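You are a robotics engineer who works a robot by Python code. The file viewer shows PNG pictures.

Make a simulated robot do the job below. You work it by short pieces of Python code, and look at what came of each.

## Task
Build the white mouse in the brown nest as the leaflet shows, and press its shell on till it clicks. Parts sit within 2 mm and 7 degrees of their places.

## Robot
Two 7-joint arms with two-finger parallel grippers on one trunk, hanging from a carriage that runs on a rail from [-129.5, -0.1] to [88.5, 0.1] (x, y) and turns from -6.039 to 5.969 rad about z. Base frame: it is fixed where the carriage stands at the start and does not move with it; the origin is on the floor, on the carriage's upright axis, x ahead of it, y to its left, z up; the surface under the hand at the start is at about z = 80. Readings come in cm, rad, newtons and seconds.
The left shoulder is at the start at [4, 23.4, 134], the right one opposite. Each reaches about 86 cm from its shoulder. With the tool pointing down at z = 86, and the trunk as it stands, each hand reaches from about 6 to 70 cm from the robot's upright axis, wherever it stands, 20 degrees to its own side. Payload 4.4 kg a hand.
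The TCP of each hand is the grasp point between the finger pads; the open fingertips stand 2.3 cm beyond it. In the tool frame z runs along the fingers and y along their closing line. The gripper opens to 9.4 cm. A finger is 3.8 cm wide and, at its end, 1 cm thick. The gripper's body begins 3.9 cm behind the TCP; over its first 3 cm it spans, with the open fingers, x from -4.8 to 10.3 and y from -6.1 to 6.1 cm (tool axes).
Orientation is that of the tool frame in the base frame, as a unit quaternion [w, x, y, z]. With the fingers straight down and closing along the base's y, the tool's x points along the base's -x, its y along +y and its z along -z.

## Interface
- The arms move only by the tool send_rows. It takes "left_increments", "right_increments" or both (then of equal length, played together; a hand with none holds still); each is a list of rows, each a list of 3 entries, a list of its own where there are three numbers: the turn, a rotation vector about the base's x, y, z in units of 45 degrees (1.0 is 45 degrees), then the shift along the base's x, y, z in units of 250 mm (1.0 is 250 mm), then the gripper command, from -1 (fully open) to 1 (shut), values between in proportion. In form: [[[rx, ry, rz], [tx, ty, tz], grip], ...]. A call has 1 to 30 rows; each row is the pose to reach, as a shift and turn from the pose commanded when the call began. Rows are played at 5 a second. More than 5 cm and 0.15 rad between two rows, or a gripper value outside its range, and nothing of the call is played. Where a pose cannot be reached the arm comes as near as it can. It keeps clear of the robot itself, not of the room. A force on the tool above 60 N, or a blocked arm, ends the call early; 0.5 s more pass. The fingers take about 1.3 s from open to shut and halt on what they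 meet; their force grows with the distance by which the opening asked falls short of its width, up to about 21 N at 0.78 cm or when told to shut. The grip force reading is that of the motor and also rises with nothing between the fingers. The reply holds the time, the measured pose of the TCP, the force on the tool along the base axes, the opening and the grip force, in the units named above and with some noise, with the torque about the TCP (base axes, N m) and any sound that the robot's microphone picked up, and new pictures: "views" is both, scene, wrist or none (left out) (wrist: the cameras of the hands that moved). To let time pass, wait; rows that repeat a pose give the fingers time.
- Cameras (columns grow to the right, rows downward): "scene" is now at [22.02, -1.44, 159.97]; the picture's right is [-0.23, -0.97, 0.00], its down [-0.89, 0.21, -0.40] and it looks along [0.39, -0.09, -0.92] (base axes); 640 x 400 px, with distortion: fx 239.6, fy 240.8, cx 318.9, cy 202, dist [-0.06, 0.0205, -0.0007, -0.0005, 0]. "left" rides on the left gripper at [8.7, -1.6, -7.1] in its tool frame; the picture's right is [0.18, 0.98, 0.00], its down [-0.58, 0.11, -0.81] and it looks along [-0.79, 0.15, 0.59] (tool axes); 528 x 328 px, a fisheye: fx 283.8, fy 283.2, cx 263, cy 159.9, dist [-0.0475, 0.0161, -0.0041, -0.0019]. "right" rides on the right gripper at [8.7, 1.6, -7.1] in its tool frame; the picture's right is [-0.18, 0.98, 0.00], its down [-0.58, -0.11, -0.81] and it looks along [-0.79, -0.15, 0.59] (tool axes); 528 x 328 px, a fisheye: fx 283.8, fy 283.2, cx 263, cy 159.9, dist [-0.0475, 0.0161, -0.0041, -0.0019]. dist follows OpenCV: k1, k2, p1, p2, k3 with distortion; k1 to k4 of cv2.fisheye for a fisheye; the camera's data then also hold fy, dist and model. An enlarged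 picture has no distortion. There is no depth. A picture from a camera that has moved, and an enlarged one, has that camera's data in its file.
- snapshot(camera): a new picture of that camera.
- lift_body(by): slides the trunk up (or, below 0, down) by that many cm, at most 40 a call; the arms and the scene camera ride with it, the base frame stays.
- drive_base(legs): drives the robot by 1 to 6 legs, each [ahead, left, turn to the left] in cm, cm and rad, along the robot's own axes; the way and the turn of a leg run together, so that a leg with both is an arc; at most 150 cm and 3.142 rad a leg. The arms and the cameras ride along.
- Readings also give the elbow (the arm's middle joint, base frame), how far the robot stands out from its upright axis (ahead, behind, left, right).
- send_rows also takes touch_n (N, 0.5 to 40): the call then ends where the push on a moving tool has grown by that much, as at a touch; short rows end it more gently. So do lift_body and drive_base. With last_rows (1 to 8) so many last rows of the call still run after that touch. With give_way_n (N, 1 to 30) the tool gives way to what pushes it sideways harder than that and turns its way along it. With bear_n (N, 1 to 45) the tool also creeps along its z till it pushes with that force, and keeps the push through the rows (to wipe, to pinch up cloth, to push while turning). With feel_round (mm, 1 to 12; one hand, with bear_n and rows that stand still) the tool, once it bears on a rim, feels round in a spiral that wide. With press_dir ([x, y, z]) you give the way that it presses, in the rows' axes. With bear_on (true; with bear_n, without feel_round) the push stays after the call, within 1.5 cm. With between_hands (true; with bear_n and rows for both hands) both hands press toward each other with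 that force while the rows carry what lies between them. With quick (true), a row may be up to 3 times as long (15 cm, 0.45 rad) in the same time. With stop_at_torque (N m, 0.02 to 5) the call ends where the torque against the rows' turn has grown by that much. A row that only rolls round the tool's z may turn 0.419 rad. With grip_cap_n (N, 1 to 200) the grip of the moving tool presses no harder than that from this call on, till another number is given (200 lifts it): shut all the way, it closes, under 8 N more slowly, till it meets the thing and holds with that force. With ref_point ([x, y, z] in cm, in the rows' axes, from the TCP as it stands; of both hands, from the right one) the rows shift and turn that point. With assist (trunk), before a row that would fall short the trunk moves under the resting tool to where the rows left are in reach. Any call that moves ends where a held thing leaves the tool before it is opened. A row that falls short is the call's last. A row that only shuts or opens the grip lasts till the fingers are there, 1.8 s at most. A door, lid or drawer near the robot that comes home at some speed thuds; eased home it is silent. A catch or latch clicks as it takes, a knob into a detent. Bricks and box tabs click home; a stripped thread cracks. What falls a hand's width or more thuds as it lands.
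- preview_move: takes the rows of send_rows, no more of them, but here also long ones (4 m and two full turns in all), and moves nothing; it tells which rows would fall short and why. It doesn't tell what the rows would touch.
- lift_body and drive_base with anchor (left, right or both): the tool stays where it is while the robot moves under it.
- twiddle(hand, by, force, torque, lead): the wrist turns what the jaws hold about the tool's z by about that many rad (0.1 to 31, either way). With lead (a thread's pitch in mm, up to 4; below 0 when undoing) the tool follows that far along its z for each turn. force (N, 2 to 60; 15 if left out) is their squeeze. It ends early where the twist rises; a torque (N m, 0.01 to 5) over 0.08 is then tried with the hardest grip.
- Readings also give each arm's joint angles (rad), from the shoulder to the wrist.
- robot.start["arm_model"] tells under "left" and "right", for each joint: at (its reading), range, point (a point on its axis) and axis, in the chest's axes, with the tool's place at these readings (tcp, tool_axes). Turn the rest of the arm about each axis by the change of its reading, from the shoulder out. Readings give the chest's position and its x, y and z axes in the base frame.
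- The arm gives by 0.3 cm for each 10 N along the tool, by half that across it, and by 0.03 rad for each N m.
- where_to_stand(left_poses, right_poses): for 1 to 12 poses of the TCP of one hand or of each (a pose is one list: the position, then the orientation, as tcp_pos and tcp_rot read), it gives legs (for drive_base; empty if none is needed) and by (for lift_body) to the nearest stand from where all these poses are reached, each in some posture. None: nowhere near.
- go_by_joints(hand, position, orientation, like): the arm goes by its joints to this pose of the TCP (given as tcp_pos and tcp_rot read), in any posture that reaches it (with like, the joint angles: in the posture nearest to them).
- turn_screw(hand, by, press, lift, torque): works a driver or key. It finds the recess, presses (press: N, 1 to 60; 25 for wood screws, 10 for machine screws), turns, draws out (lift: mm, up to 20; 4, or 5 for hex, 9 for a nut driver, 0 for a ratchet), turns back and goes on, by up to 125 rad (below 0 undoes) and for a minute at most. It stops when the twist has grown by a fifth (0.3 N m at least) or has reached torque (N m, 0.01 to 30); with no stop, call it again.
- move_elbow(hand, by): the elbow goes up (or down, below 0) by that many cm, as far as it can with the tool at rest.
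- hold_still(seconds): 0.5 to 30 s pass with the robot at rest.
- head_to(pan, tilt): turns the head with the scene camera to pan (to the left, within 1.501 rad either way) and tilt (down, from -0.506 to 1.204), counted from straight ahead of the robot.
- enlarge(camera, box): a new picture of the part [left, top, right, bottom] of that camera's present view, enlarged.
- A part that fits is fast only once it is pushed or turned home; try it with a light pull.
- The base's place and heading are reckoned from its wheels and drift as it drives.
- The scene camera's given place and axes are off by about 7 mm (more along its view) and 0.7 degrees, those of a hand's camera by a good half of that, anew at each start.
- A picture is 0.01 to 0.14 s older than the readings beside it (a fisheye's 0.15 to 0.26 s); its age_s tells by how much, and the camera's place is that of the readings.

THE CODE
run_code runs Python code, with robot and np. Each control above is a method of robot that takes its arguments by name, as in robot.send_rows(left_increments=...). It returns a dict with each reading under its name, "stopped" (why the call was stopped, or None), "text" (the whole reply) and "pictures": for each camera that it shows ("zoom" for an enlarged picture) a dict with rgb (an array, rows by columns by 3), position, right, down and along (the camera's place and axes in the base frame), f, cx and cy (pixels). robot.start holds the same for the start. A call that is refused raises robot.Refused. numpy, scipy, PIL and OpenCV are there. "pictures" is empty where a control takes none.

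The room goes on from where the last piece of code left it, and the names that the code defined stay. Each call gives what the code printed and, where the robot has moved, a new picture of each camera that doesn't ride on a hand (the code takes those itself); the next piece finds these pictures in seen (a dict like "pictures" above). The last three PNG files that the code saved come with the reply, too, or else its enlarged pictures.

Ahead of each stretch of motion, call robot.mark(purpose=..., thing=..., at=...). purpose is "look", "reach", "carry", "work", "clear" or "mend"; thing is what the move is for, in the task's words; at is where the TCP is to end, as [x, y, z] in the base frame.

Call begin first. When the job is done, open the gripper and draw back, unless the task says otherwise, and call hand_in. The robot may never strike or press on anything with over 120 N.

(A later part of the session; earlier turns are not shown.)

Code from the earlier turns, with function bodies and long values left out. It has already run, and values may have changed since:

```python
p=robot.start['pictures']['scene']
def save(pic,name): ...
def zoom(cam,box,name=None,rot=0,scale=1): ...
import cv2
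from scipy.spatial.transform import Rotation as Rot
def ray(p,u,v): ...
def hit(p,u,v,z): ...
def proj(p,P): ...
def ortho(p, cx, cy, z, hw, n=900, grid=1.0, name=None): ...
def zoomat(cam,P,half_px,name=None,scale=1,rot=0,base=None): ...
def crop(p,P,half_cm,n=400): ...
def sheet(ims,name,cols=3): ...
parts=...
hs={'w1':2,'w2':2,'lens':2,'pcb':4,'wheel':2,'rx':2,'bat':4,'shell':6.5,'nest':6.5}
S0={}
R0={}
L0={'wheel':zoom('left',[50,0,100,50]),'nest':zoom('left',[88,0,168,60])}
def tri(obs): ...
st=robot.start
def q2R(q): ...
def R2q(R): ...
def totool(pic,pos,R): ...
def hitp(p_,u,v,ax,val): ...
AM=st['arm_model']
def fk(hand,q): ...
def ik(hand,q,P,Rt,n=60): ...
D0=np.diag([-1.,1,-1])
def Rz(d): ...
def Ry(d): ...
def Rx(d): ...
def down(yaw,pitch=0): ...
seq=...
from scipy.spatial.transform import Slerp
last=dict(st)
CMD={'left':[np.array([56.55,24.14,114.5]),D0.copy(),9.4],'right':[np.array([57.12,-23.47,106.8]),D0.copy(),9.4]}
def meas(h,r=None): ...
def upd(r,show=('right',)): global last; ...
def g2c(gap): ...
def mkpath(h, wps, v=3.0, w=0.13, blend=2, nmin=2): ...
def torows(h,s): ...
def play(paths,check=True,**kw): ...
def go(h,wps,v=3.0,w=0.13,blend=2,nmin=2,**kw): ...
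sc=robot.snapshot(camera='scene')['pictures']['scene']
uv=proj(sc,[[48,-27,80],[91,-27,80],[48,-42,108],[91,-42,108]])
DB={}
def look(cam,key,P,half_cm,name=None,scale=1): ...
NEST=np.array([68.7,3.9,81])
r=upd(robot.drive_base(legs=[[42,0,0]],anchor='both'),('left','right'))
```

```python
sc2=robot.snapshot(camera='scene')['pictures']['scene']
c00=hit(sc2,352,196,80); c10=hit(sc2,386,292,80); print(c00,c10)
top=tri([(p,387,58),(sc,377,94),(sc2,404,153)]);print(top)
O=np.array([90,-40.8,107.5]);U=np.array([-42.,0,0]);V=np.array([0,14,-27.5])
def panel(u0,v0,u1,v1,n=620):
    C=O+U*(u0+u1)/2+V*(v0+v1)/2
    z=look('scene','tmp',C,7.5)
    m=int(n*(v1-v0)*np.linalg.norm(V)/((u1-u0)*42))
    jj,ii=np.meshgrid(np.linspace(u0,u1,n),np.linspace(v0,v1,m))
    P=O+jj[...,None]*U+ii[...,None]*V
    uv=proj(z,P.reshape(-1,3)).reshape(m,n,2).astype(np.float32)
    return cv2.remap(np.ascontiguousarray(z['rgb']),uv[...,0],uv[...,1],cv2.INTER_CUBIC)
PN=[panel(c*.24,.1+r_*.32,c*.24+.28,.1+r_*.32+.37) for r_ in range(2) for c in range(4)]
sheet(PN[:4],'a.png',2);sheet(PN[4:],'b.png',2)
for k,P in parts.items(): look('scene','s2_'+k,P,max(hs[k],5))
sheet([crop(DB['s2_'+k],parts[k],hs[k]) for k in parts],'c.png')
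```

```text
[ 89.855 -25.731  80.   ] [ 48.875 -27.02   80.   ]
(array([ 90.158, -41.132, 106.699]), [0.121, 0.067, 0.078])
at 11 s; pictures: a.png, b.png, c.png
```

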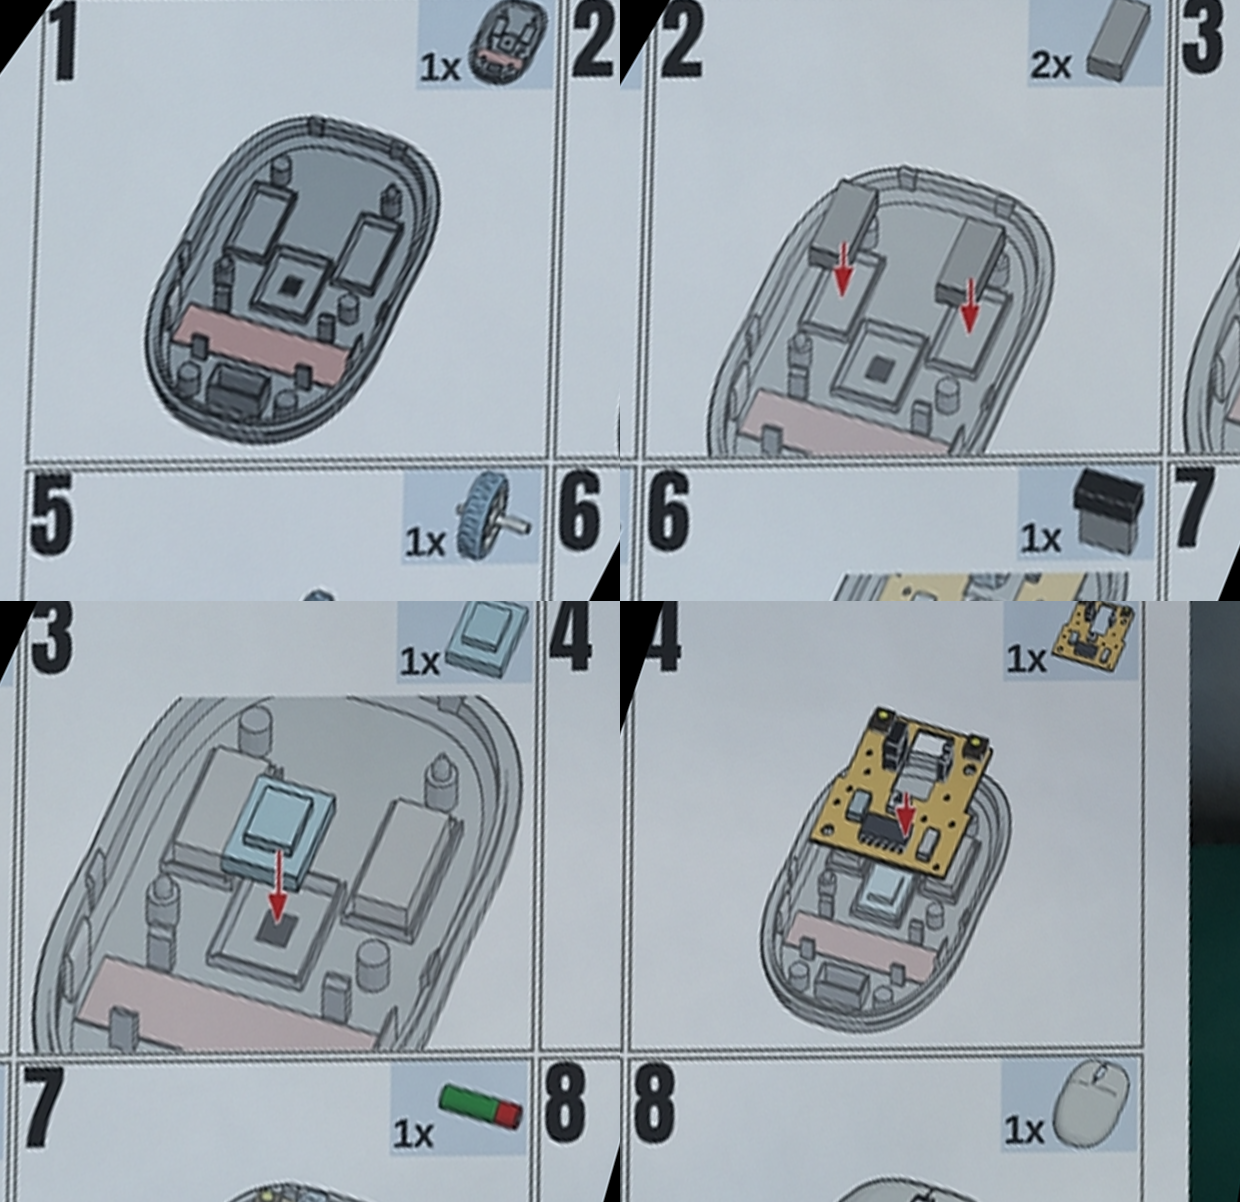

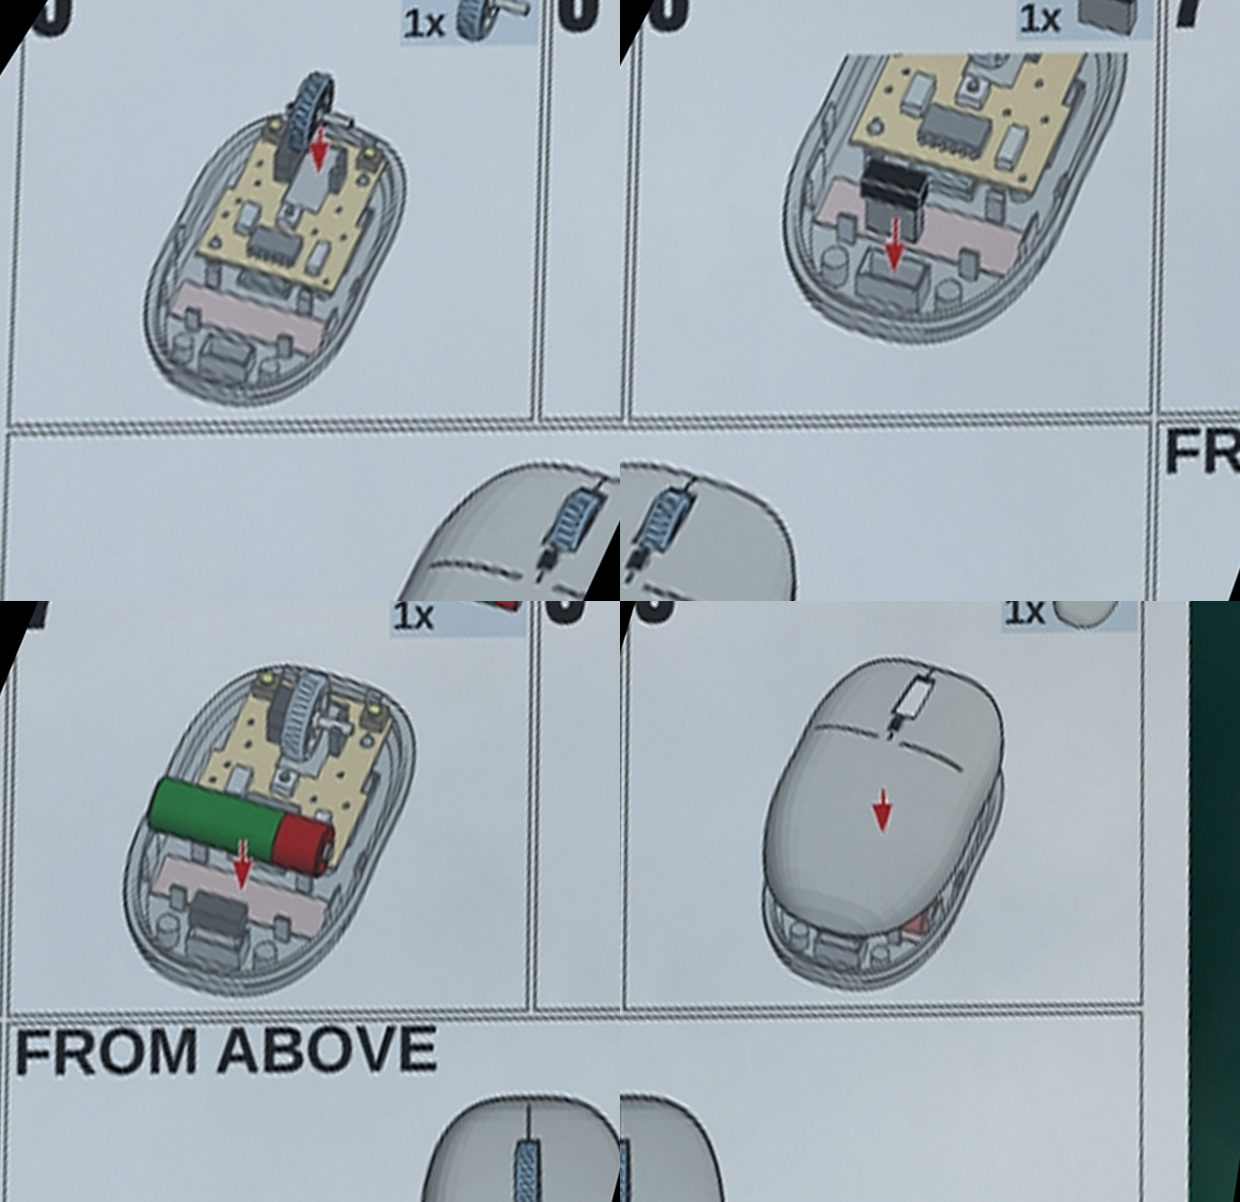

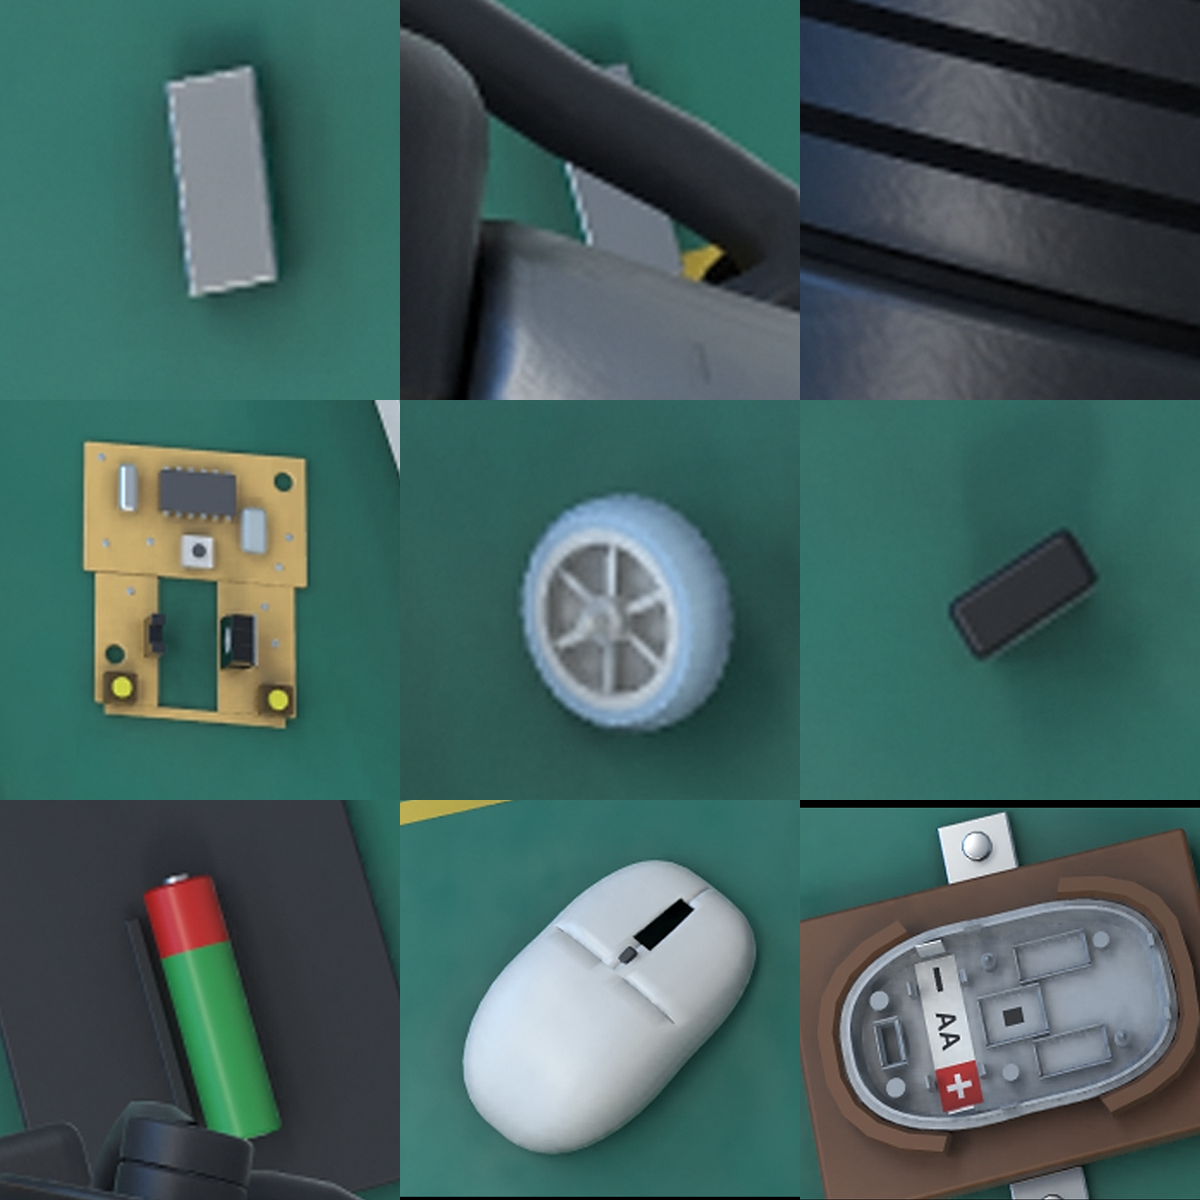

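```python
for k in ['pcb','wheel','rx','bat','w1','shell']: look('right','r1_'+k,parts[k],hs[k]+.5)
look('left','l1_nest',NEST,6.5)
RL=Rx(-15)@down(-90)
print(RL)
robot.mark(purpose='reach',thing='first weight',at=[51,10.3,91])
r=play({'right':mkpath('right',[([51,10.3,91],down(-5),2.6)],v=2.5),'left':mkpath('left',[([70.2,20,91.3],RL,None)])})
r=upd(robot.drive_base(legs=[[13.5,0,0]],anchor='both'),('left','right'))
save(robot.snapshot(camera='left')['pictures']['left'],'b.png')
look('left','l2_nest',NEST,4.5,'a.png',2)
look('right','r2_w1',[51.2,10.4,80],2.5,'c.png',1.5);
```

```text
[[-0.     1.     0.   ]
 [ 0.966  0.    -0.259]
 [-0.259 -0.    -0.966]]
EXTRA {"left joints allow a turn about the tool's z of": [2.269, -4.712], "right joints allow a turn about the tool's z of": [0.698, -5.236]}
right t 14.7 pos [51.09 10.22 91.11] err [ 0.09 -0.08  0.11] roterr [ 0.11 -0.12  0.19] F [-0.1, 0.2, 0.9] T [-0.01, -0.04, -0.05] gap 2.57 gf 0.1 elb [36.11, -18.46, 111.92] q [0.063, -0.058, -1.098, 1.443, 0.028, -1.52, 1.18] chest [28.52, -0.07, 149.1]
left t 14.7 pos [70.23 19.97 91.37] err [ 0.03 -0.03  0.07] roterr [ 0.21 -0.18 -0.14] F [0.0, 0.0, -0.6] T [0.04, 0.01, -0.01] gap 9.39 gf 0.3 elb [48.68, 44.03, 121.87] q [0.515, 0.653, -1.218, 1.456, 0.993, -0.972, -0.853] chest [28.52, -0.07, 149.1]
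left t 18.3 pos [70.3  19.96 91.34] err [ 0.1  -0.04  0.04] roterr [ 0.21 -0.16  0.02] F [-0.7, 0.2, -0.2] T [0.02, 0.01, -0.01] gap 9.39 gf 0.0 elb [54.88, 48.58, 122.25] q [0.286, 0.808, -1.244, 1.803, 0.716, -0.937, -0.578] chest [41.94, -0.01, 149.04]
right t 18.3 pos [51.23 10.24 91.09] err [ 0.23 -0.06  0.09] roterr [ 0.11 -0.12  0.19] F [1.0, -0.4, -0.5] T [0.04, 0.03, 0.0] gap 2.57 gf 0.0 elb [41.31, -20.47, 111.49] q [-0.157, 0.005, -1.241, 1.581, -0.148, -1.524, 1.326] chest [41.94, -0.01, 149.04]
at 18 s; pictures: scene, b.png, a.png, c.png
```

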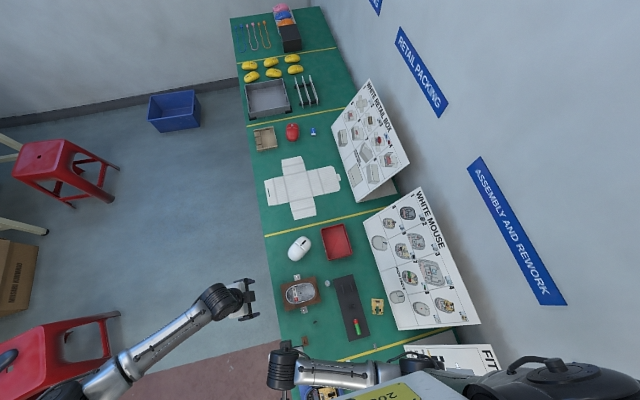

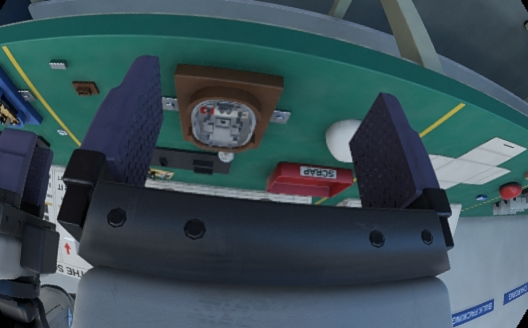

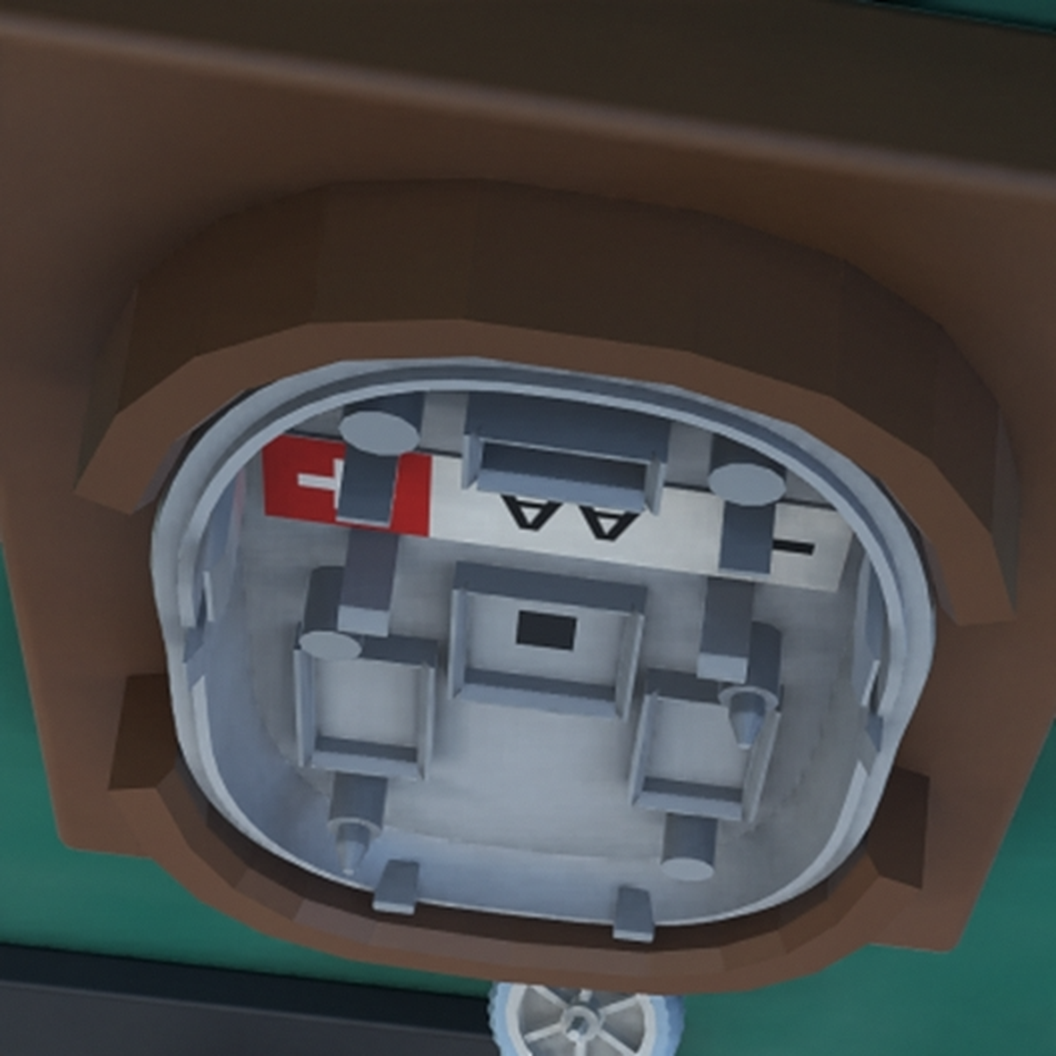

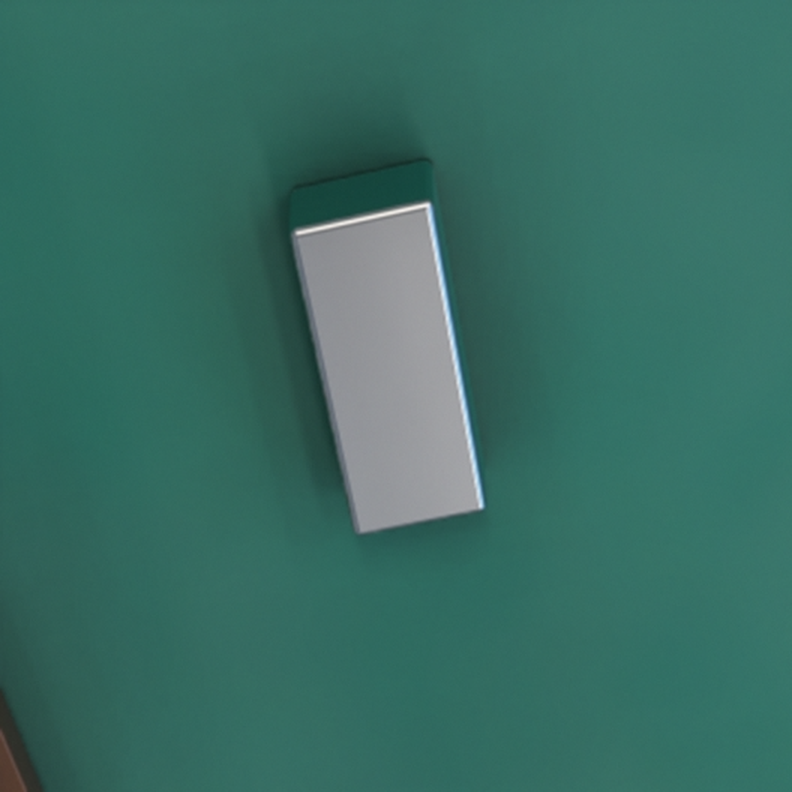

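```python
def view(p_,P,half,n=1000,up=(0,0,1),name=None):
    o=np.array(p_['position'],float);a=np.array(P,float)-o;d=np.linalg.norm(a);a/=d
    rt=np.cross(a,np.array(up,float));rt/=np.linalg.norm(rt);dn=np.cross(a,rt)
    f=n/2*d/half;c=(n-1)/2
    jj,ii=np.meshgrid(np.arange(n),np.arange(n))
    X=o+a+((jj-c)/f)[...,None]*rt+((ii-c)/f)[...,None]*dn
    uv=proj(p_,X.reshape(-1,3)).reshape(n,n,2).astype(np.float32)
    q={k:v for k,v in p_.items() if k not in('dist','model','fy')}
    q.update(rgb=cv2.remap(np.ascontiguousarray(p_['rgb']),uv[...,0],uv[...,1],cv2.INTER_CUBIC),right=rt,down=dn,along=a,f=f,cx=c,cy=c)
    if name: save(q,name)
    return q
for k,P in parts.items(): look('scene','s3_'+k,P,max(hs[k],5))
look('scene','s3_nest',NEST,5)
look('left','l2_nest2',[68.7,3.9,81.5],3.6)
VW={}
VW['s3']=view(DB['s3_nest'],[69,4.3,81],5.6,1100,(1,0,0),'a.png')
VW['l2']=view(DB['l2_nest2'],[68.5,3.9,81.5],3.5,1100,name='b.png')
VW['r1']=view(DB['r1_nest'],[68.5,3.0,81.5],4.6,1100,name='c.png')
```

```text
at 18 s; pictures: a.png, b.png, c.png
```

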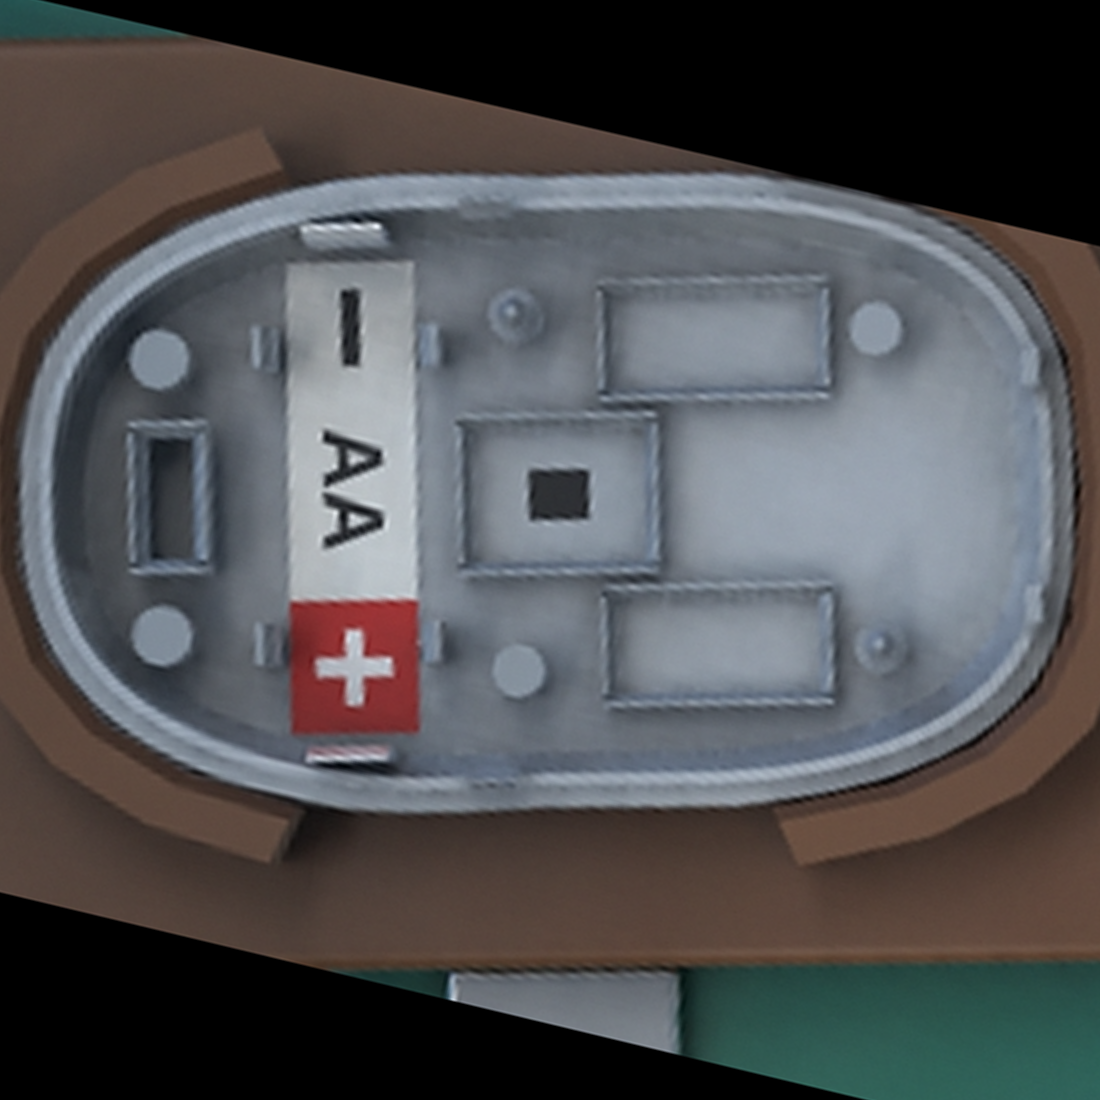

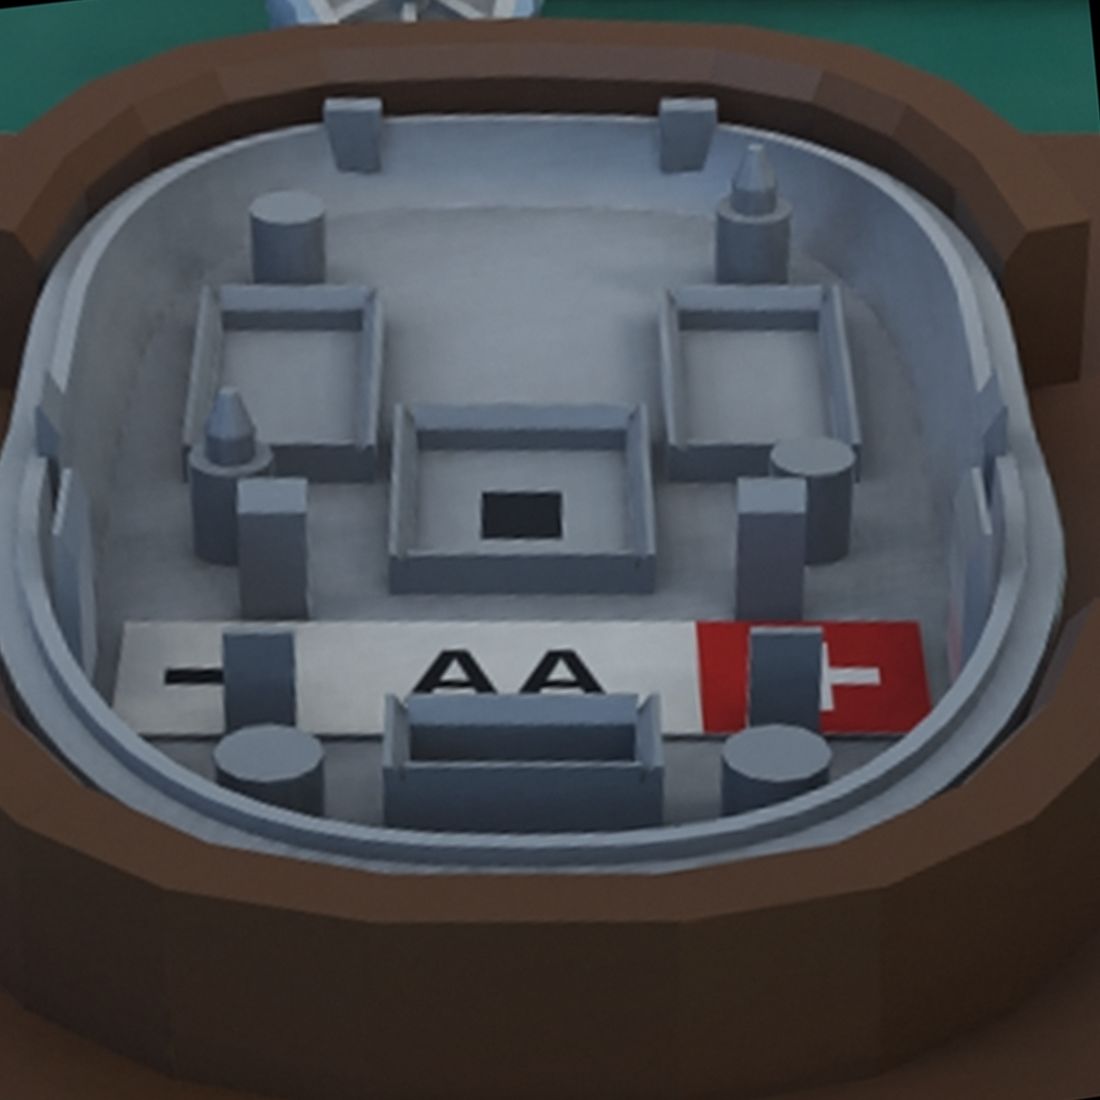

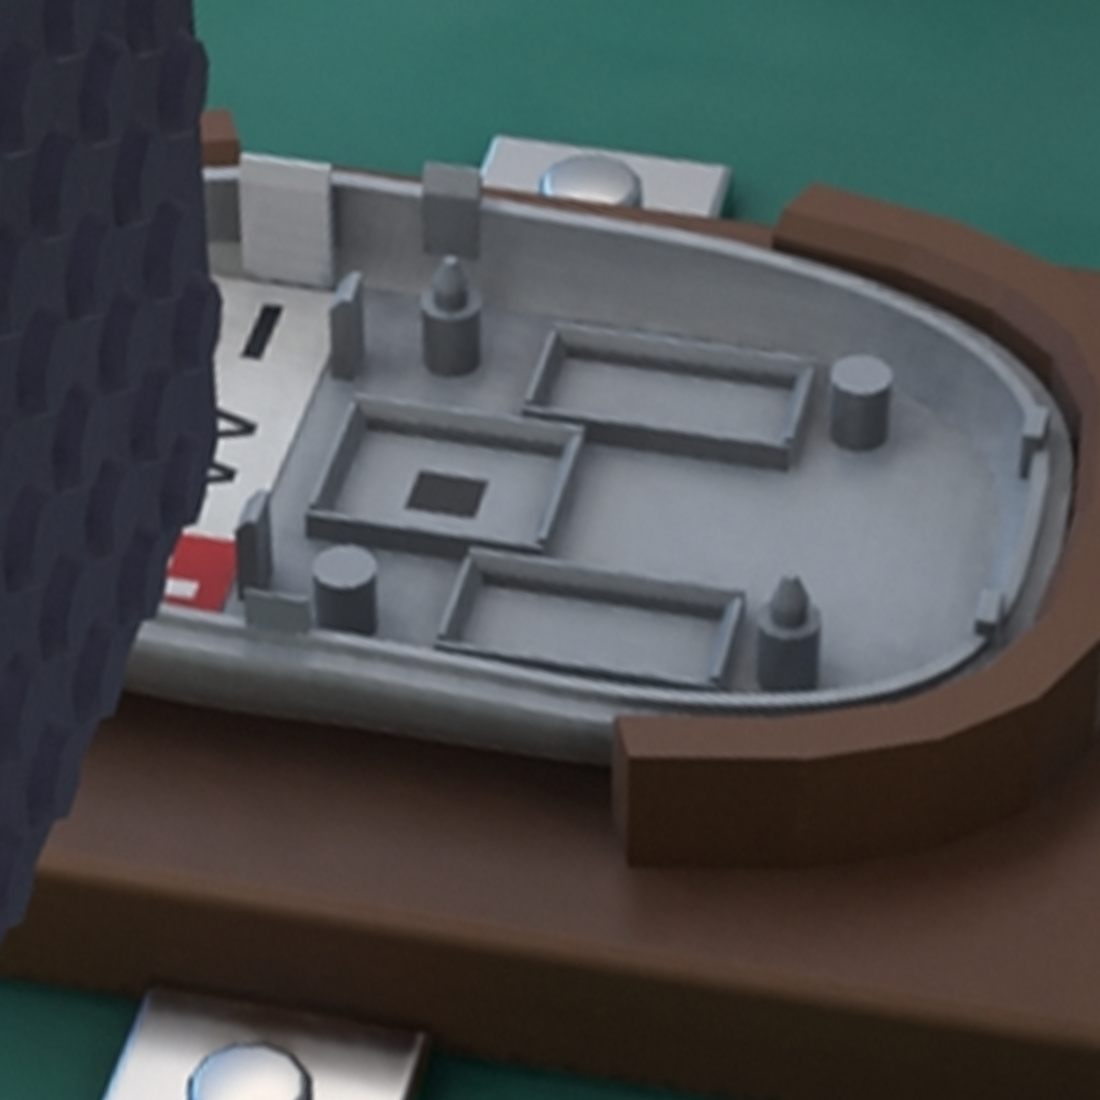

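```python
VW['s0']=view(S0['nest'],[69.9,4.6,81.3],5.6,1100,name='a.png')
VW['r0']=view(R0['nest'],[69.2,4.2,81.5],4.6,1100,name='b.png')
VW['l0']=view(L0['nest'],[68.5,3.3,81.5],5,1100,name='c.png')
```

```text
at 18 s; pictures: a.png, b.png, c.png
```

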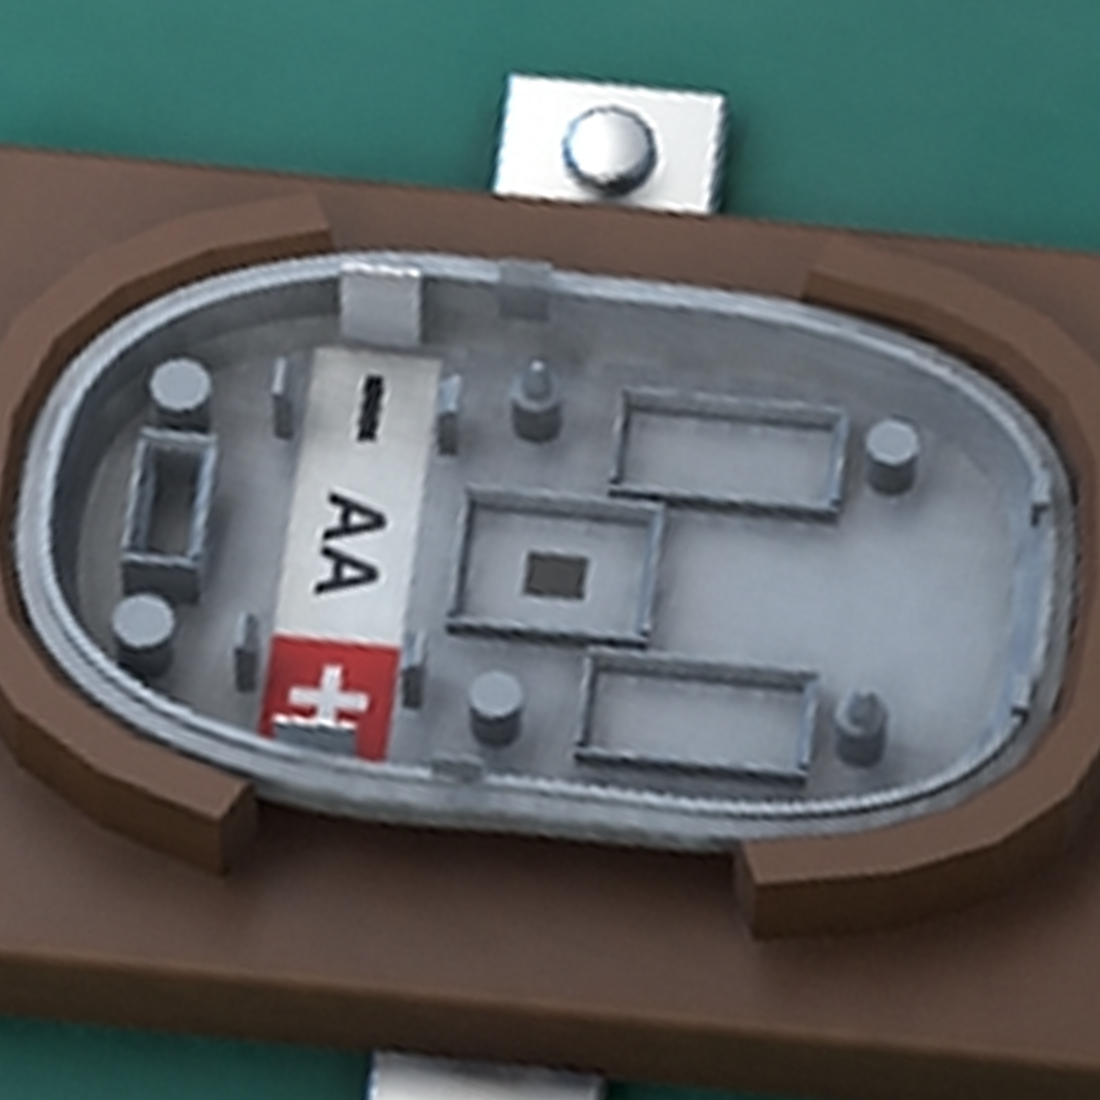

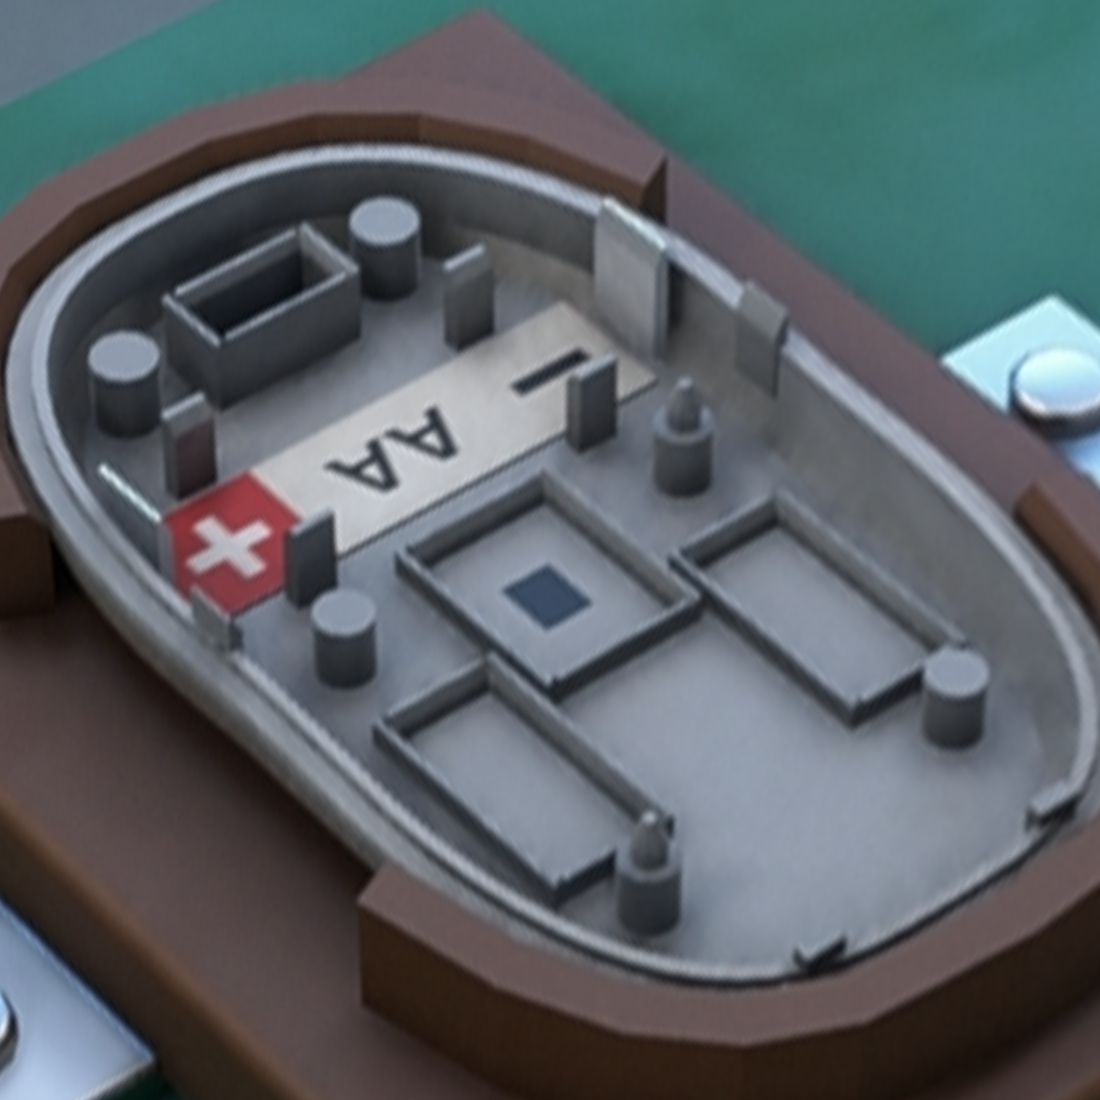

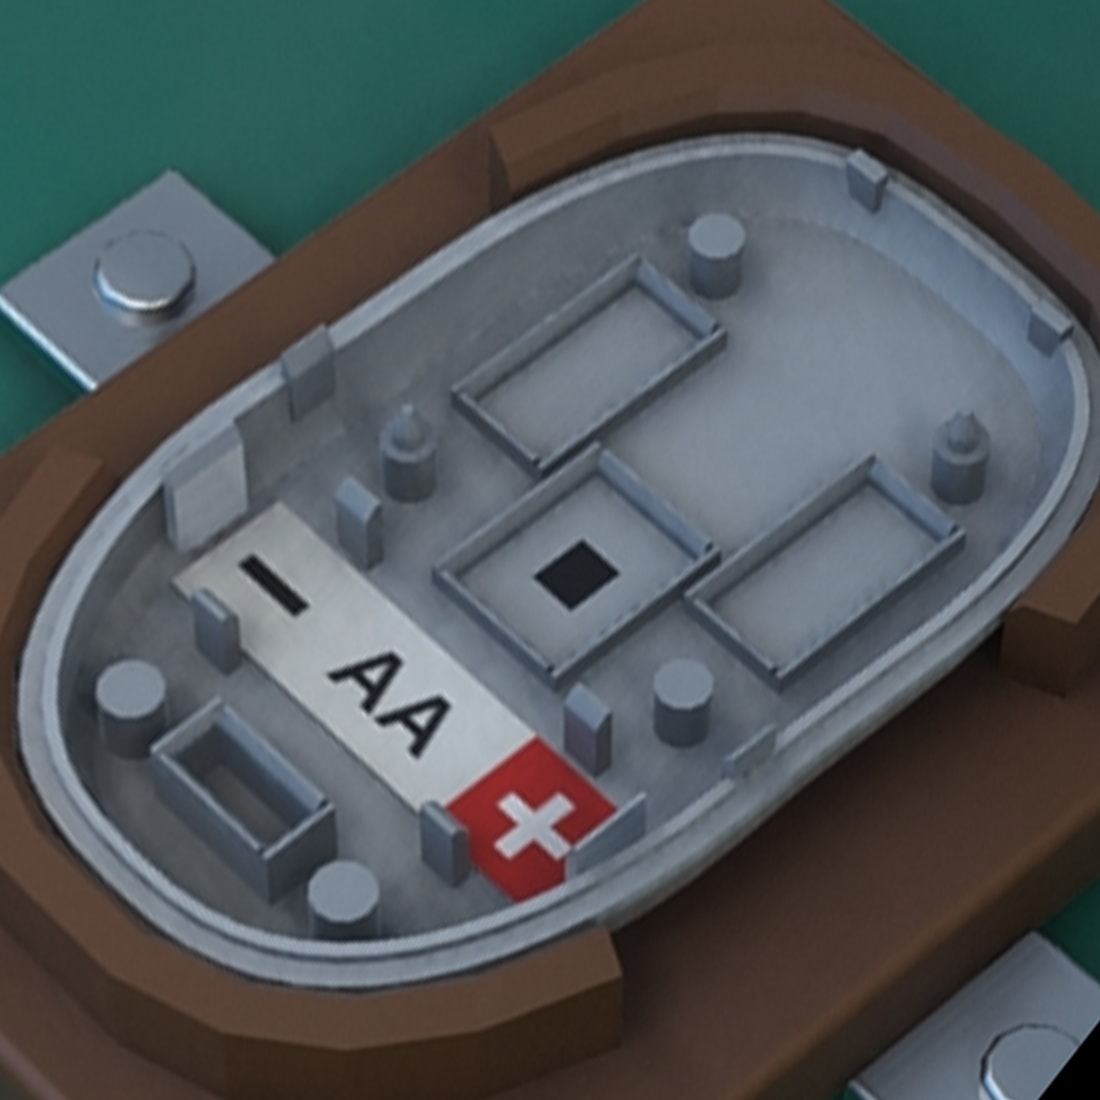

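```python
from scipy.optimize import least_squares
def nat(p_): 
    M=np.array([p_['right'],p_['down'],p_['along']],float).T; u,_,vt=np.linalg.svd(M); return u@vt
_view=view
def view(p_,P,half,n=1000,up=(0,0,1),name=None):
    N=p_.get('nat'); N=nat(p_) if N is None else N
    q=_view(p_,P,half,n,up,name); q['nat']=N; return q
for k,src,cam in [('s3',DB['s3_nest'],'scene'),('l2',DB['l2_nest2'],'left'),('r1',DB['r1_nest'],'right'),('s0',S0['nest'],'scene'),('r0',R0['nest'],'right'),('l0',L0['nest'],'left')]:
    VW[k]['nat']=nat(src);VW[k]['cam']=cam;VW[k].setdefault('t',0.0)
OBS={
's3':dict(win=(559,494),winPT=(529,470),winPN=(588,469),winMT=(530,519),winMN=(589,518),postPN=(876,328),postMT=(519,670),pinPT=(513,310),pinMN=(881,644),tailP=(159,359),tailM=(162,636),labPN=(414,262),labPT=(287,264),labMN=(420,731),redN=(418,600),plus=(354,667),nestMN=(803,866),nestMT=(276,864),nestPT=(261,127)),
'l2':dict(win=(522,515),winPN=(483,492),winMN=(560,492),winPT=(482,538),winMT=(562,538),postPN=(288,207),postMT=(812,456),pinPT=(228,390),pinMN=(756,148),tailP=(269,752),tailM=(777,752),labPN=(124,621),labMN=(919,622),redN=(696,622),nestMN=(1089,221)),
'r1':dict(win=(447,494),winPT=(423,470),winPN=(489,477),winMT=(405,510),winMN=(473,518),postPN=(862,373),postMT=(344,567),pinPT=(451,259),pinMN=(792,579),nestMN=(629,757),nestPN=(816,184)),
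's0':dict(win=(555,574),postPN=(894,441),postMT=(497,694),pinPT=(539,364),pinMN=(865,692),tailP=(180,384),tailM=(143,620),labPN=(443,359),labPT=(315,347),plus=(328,699),nestMN=(755,883),nestMT=(220,822),nestPT=(319,194)),
'r0':dict(win=(547,596),winPT=(547,564),winPN=(592,601),winMT=(503,591),winMN=(547,629),postPN=(957,671),postMT=(343,612),pinPT=(685,381),pinMN=(650,815),tailP=(385,219),tailM=(124,355),labPN=(657,380),labPT=(563,301),plus=(229,545),nestMN=(358,903)),
'l0':dict(win=(576,574),winPT=(534,576),winPN=(582,539),winMN=(618,573),winMT=(571,611),postPN=(717,234),postMT=(684,683),pinPT=(407,408),pinMN=(966,414),tailP=(131,688),tailM=(343,892),labPN=(279,502),labPT=(172,580),redN=(536,735),plus=(535,826),nestMN=(1076,623),nestMT=(622,974),nestPN=(491,127))}
def adjust(p_,e,w=None):
    # e: mount error (3 shift cm,3 turn rad, native camera axes, focal) ; w: world shift, turn
    N=p_.get('nat'); N=nat(p_) if N is None else N
    Rm=Rot.from_rotvec(N@e[3:6]).as_matrix(); o=np.array(p_['position'])+N@e[:3]
    if w is not None: Rm=Rot.from_rotvec(w[3:6]).as_matrix()@Rm; o=o+w[:3]
    q=dict(p_); q['position']=o; q['nat']=Rm@N
    for k in('right','down','along'): q[k]=Rm@np.array(p_[k])
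    return q
CAMS=['right','left','scene']
def BA():
    names=sorted({n for o in OBS.values() for n in o}); names=[n for n in names if sum(n in o for o in OBS.values())>1]
    stations=sorted({(VW[k]['cam'],VW[k]['t']) for k in OBS})
    X0=np.array([tri([(VW[k],*o[n]) for k,o in OBS.items() if n in o])[0] for n in names])
    def unpack(x): return dict(zip(CAMS,x[:18].reshape(3,6))),dict(zip(stations,x[18:18+6*len(stations)].reshape(-1,6))),dict(zip(names,x[18+6*len(stations):].reshape(-1,3)))
    def res(x,det=False):
        E,Wn,X=unpack(x);r=[];D={}
        for c in CAMS: s=1 if c=='scene' else .6; r+=[E[c][:3]/(.5*s),E[c][3:]/(.008*s)]
        for s in stations: r+=[Wn[s][:3]/(.06 if s[1]>18 else .12),Wn[s][3:]/.0015]
        for k,o in OBS.items():
            v=adjust(VW[k],E[VW[k]['cam']],Wn[(VW[k]['cam'],VW[k]['t'])]);ns=[n for n in o if n in X]
            d=proj(v,[X[n] for n in ns])-np.array([o[n] for n in ns]);r.append(d.ravel()/1.5);D[k]=(v,dict(zip(ns,d.round(1))))
        return D if det else np.concatenate(r)
    s=least_squares(res,np.r_[np.zeros(18+6*len(stations)),X0.ravel()],x_scale='jac')
    E,Wn,X=unpack(s.x);D=res(s.x,True)
    for c in CAMS: print(c,E[c][:3],np.degrees(E[c][3:]))
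    for k in D: print(k,'rms',np.sqrt(np.mean(np.square(list(D[k][1].values())))).round(2),{n:list(d) for n,d in D[k][1].items() if np.abs(d).max()>3},Wn[(VW[k]['cam'],VW[k]['t'])][:3],np.degrees(Wn[(VW[k]['cam'],VW[k]['t'])][3:]))
    return E,Wn,X,{k:D[k][0] for k in D}
E,Wn,X,AV=BA()
print(X['win'])
for n in X: print(n,X[n]-X['win'])
def T3(**k): return tri([(AV[a],*b) for a,b in k.items()])
for nm,k in dict(pockP_PN=dict(s3=(831,276),l0=(640,255),r1=(817,358)),pockP_MT=dict(s3=(600,403),l0=(538,468),r1=(524,407)),pockM_PN=dict(s3=(835,583),l0=(874,454),r1=(746,592)),pockM_MT=dict(s3=(605,710),l0=(778,675),r0=(374,725)),lens_PT=dict(s3=(457,414),l0=(433,569),l2=(389,554)),lens_MN=dict(s3=(662,574),l0=(721,552),l2=(647,404)),slotPT=dict(s3=(127,422),l0=(150,750),l2=(384,767),r0=(304,222)),slotMN=dict(s3=(212,575),l0=(335,806),l2=(657,695),r0=(219,343)),
  hookP=dict(l2=(353,104),r1=(1036,421),l0=(868,165)),clipP_T=dict(r1=(425,163),l0=(281,356),r0=(748,282)),contP_N=dict(r1=(331,164),r0=(668,249)),contM_N=dict(l0=(646,795),s3=(390,762)),bclip=dict(l2=(272,481),l0=(366,487),r0=(598,362))).items():
    a,e=T3(**k);print(nm,a-X['win'],e)
```

```text
right [-0.341 -0.014 -0.242] [-0.067 -0.014  0.199]
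left [-0.185  0.055  0.4  ] [-0.187  0.248 -0.174]
scene [-0.025 -0.072 -0.27 ] [-0.397  0.651  0.397]
s3 rms 0.87 {} [-0.011  0.002  0.   ] [-0.011  0.05  -0.092]
l2 rms 0.64 {} [-0.012  0.004 -0.017] [ 0.013 -0.002 -0.014]
r1 rms 1.09 {} [-0.019 -0.105  0.013] [-0.036  0.012  0.015]
s0 rms 0.91 {} [ 0.042 -0.006  0.015] [-0.    -0.033  0.071]
r0 rms 0.92 {} [-0.023  0.057  0.008] [ 0.049 -0.021 -0.028]
l0 rms 0.68 {} [0.093 0.031 0.032] [ 0.005 -0.031  0.044]
[68.674  3.571 81.795]
labMN [-2.393  1.442  0.039]
labPN [2.388 1.442 0.051]
labPT [2.375 2.736 0.062]
nestMN [-3.793 -2.418  0.908]
nestMT [-3.698  2.874  0.863]
nestPN [ 3.784 -2.417  0.928]
nestPT [3.7   2.89  0.887]
pinMN [-1.604 -3.249  1.067]
pinPT [1.795 0.392 1.089]
plus [-1.729  2.092  0.051]
postMT [-1.799  0.391  0.62 ]
postPN [ 1.594 -3.245  0.646]
redN [-1.051  1.445  0.045]
tailM [-1.403  3.987  0.672]
tailP [1.39  3.988 0.685]
win [0. 0. 0.]
winMN [-0.246 -0.297 -0.002]
winMT [-0.252  0.291 -0.015]
winPN [ 0.247 -0.296  0.014]
winPT [ 0.247  0.289 -0.003]
pockP_PN [ 2.134 -2.77   0.287] [0.019, 0.024, 0.02]
pockP_MT [ 0.927 -0.432  0.287] [0.028, 0.032, 0.019]
pockM_PN [-0.962 -2.773  0.251] [0.012, 0.017, 0.012]
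pockM_MT [-2.164 -0.457  0.248] [0.036, 0.038, 0.021]
lens_PT [0.8   1.01  0.263] [0.012, 0.023, 0.015]
lens_MN [-0.824 -1.026  0.246] [0.018, 0.02, 0.013]
slotPT [0.75  4.307 0.78 ] [0.006, 0.013, 0.001, 0.009]
slotMN [-0.766  3.496  0.764] [0.043, 0.013, 0.018, 0.026]
hookP [ 1.191 -4.793  0.734] [0.001, 0.003, 0.003]
clipP_T [2.911 0.906 1.228] [0.004, 0.003, 0.002]
contP_N [2.68  1.687 1.225] [0.02, 0.02]
contM_N [-2.702  1.672  1.218] [0.014, 0.014]
bclip [1.498 1.178 0.901] [0.025, 0.023, 0.02]
at 18 s; pictures: none, as the robot has not moved
```

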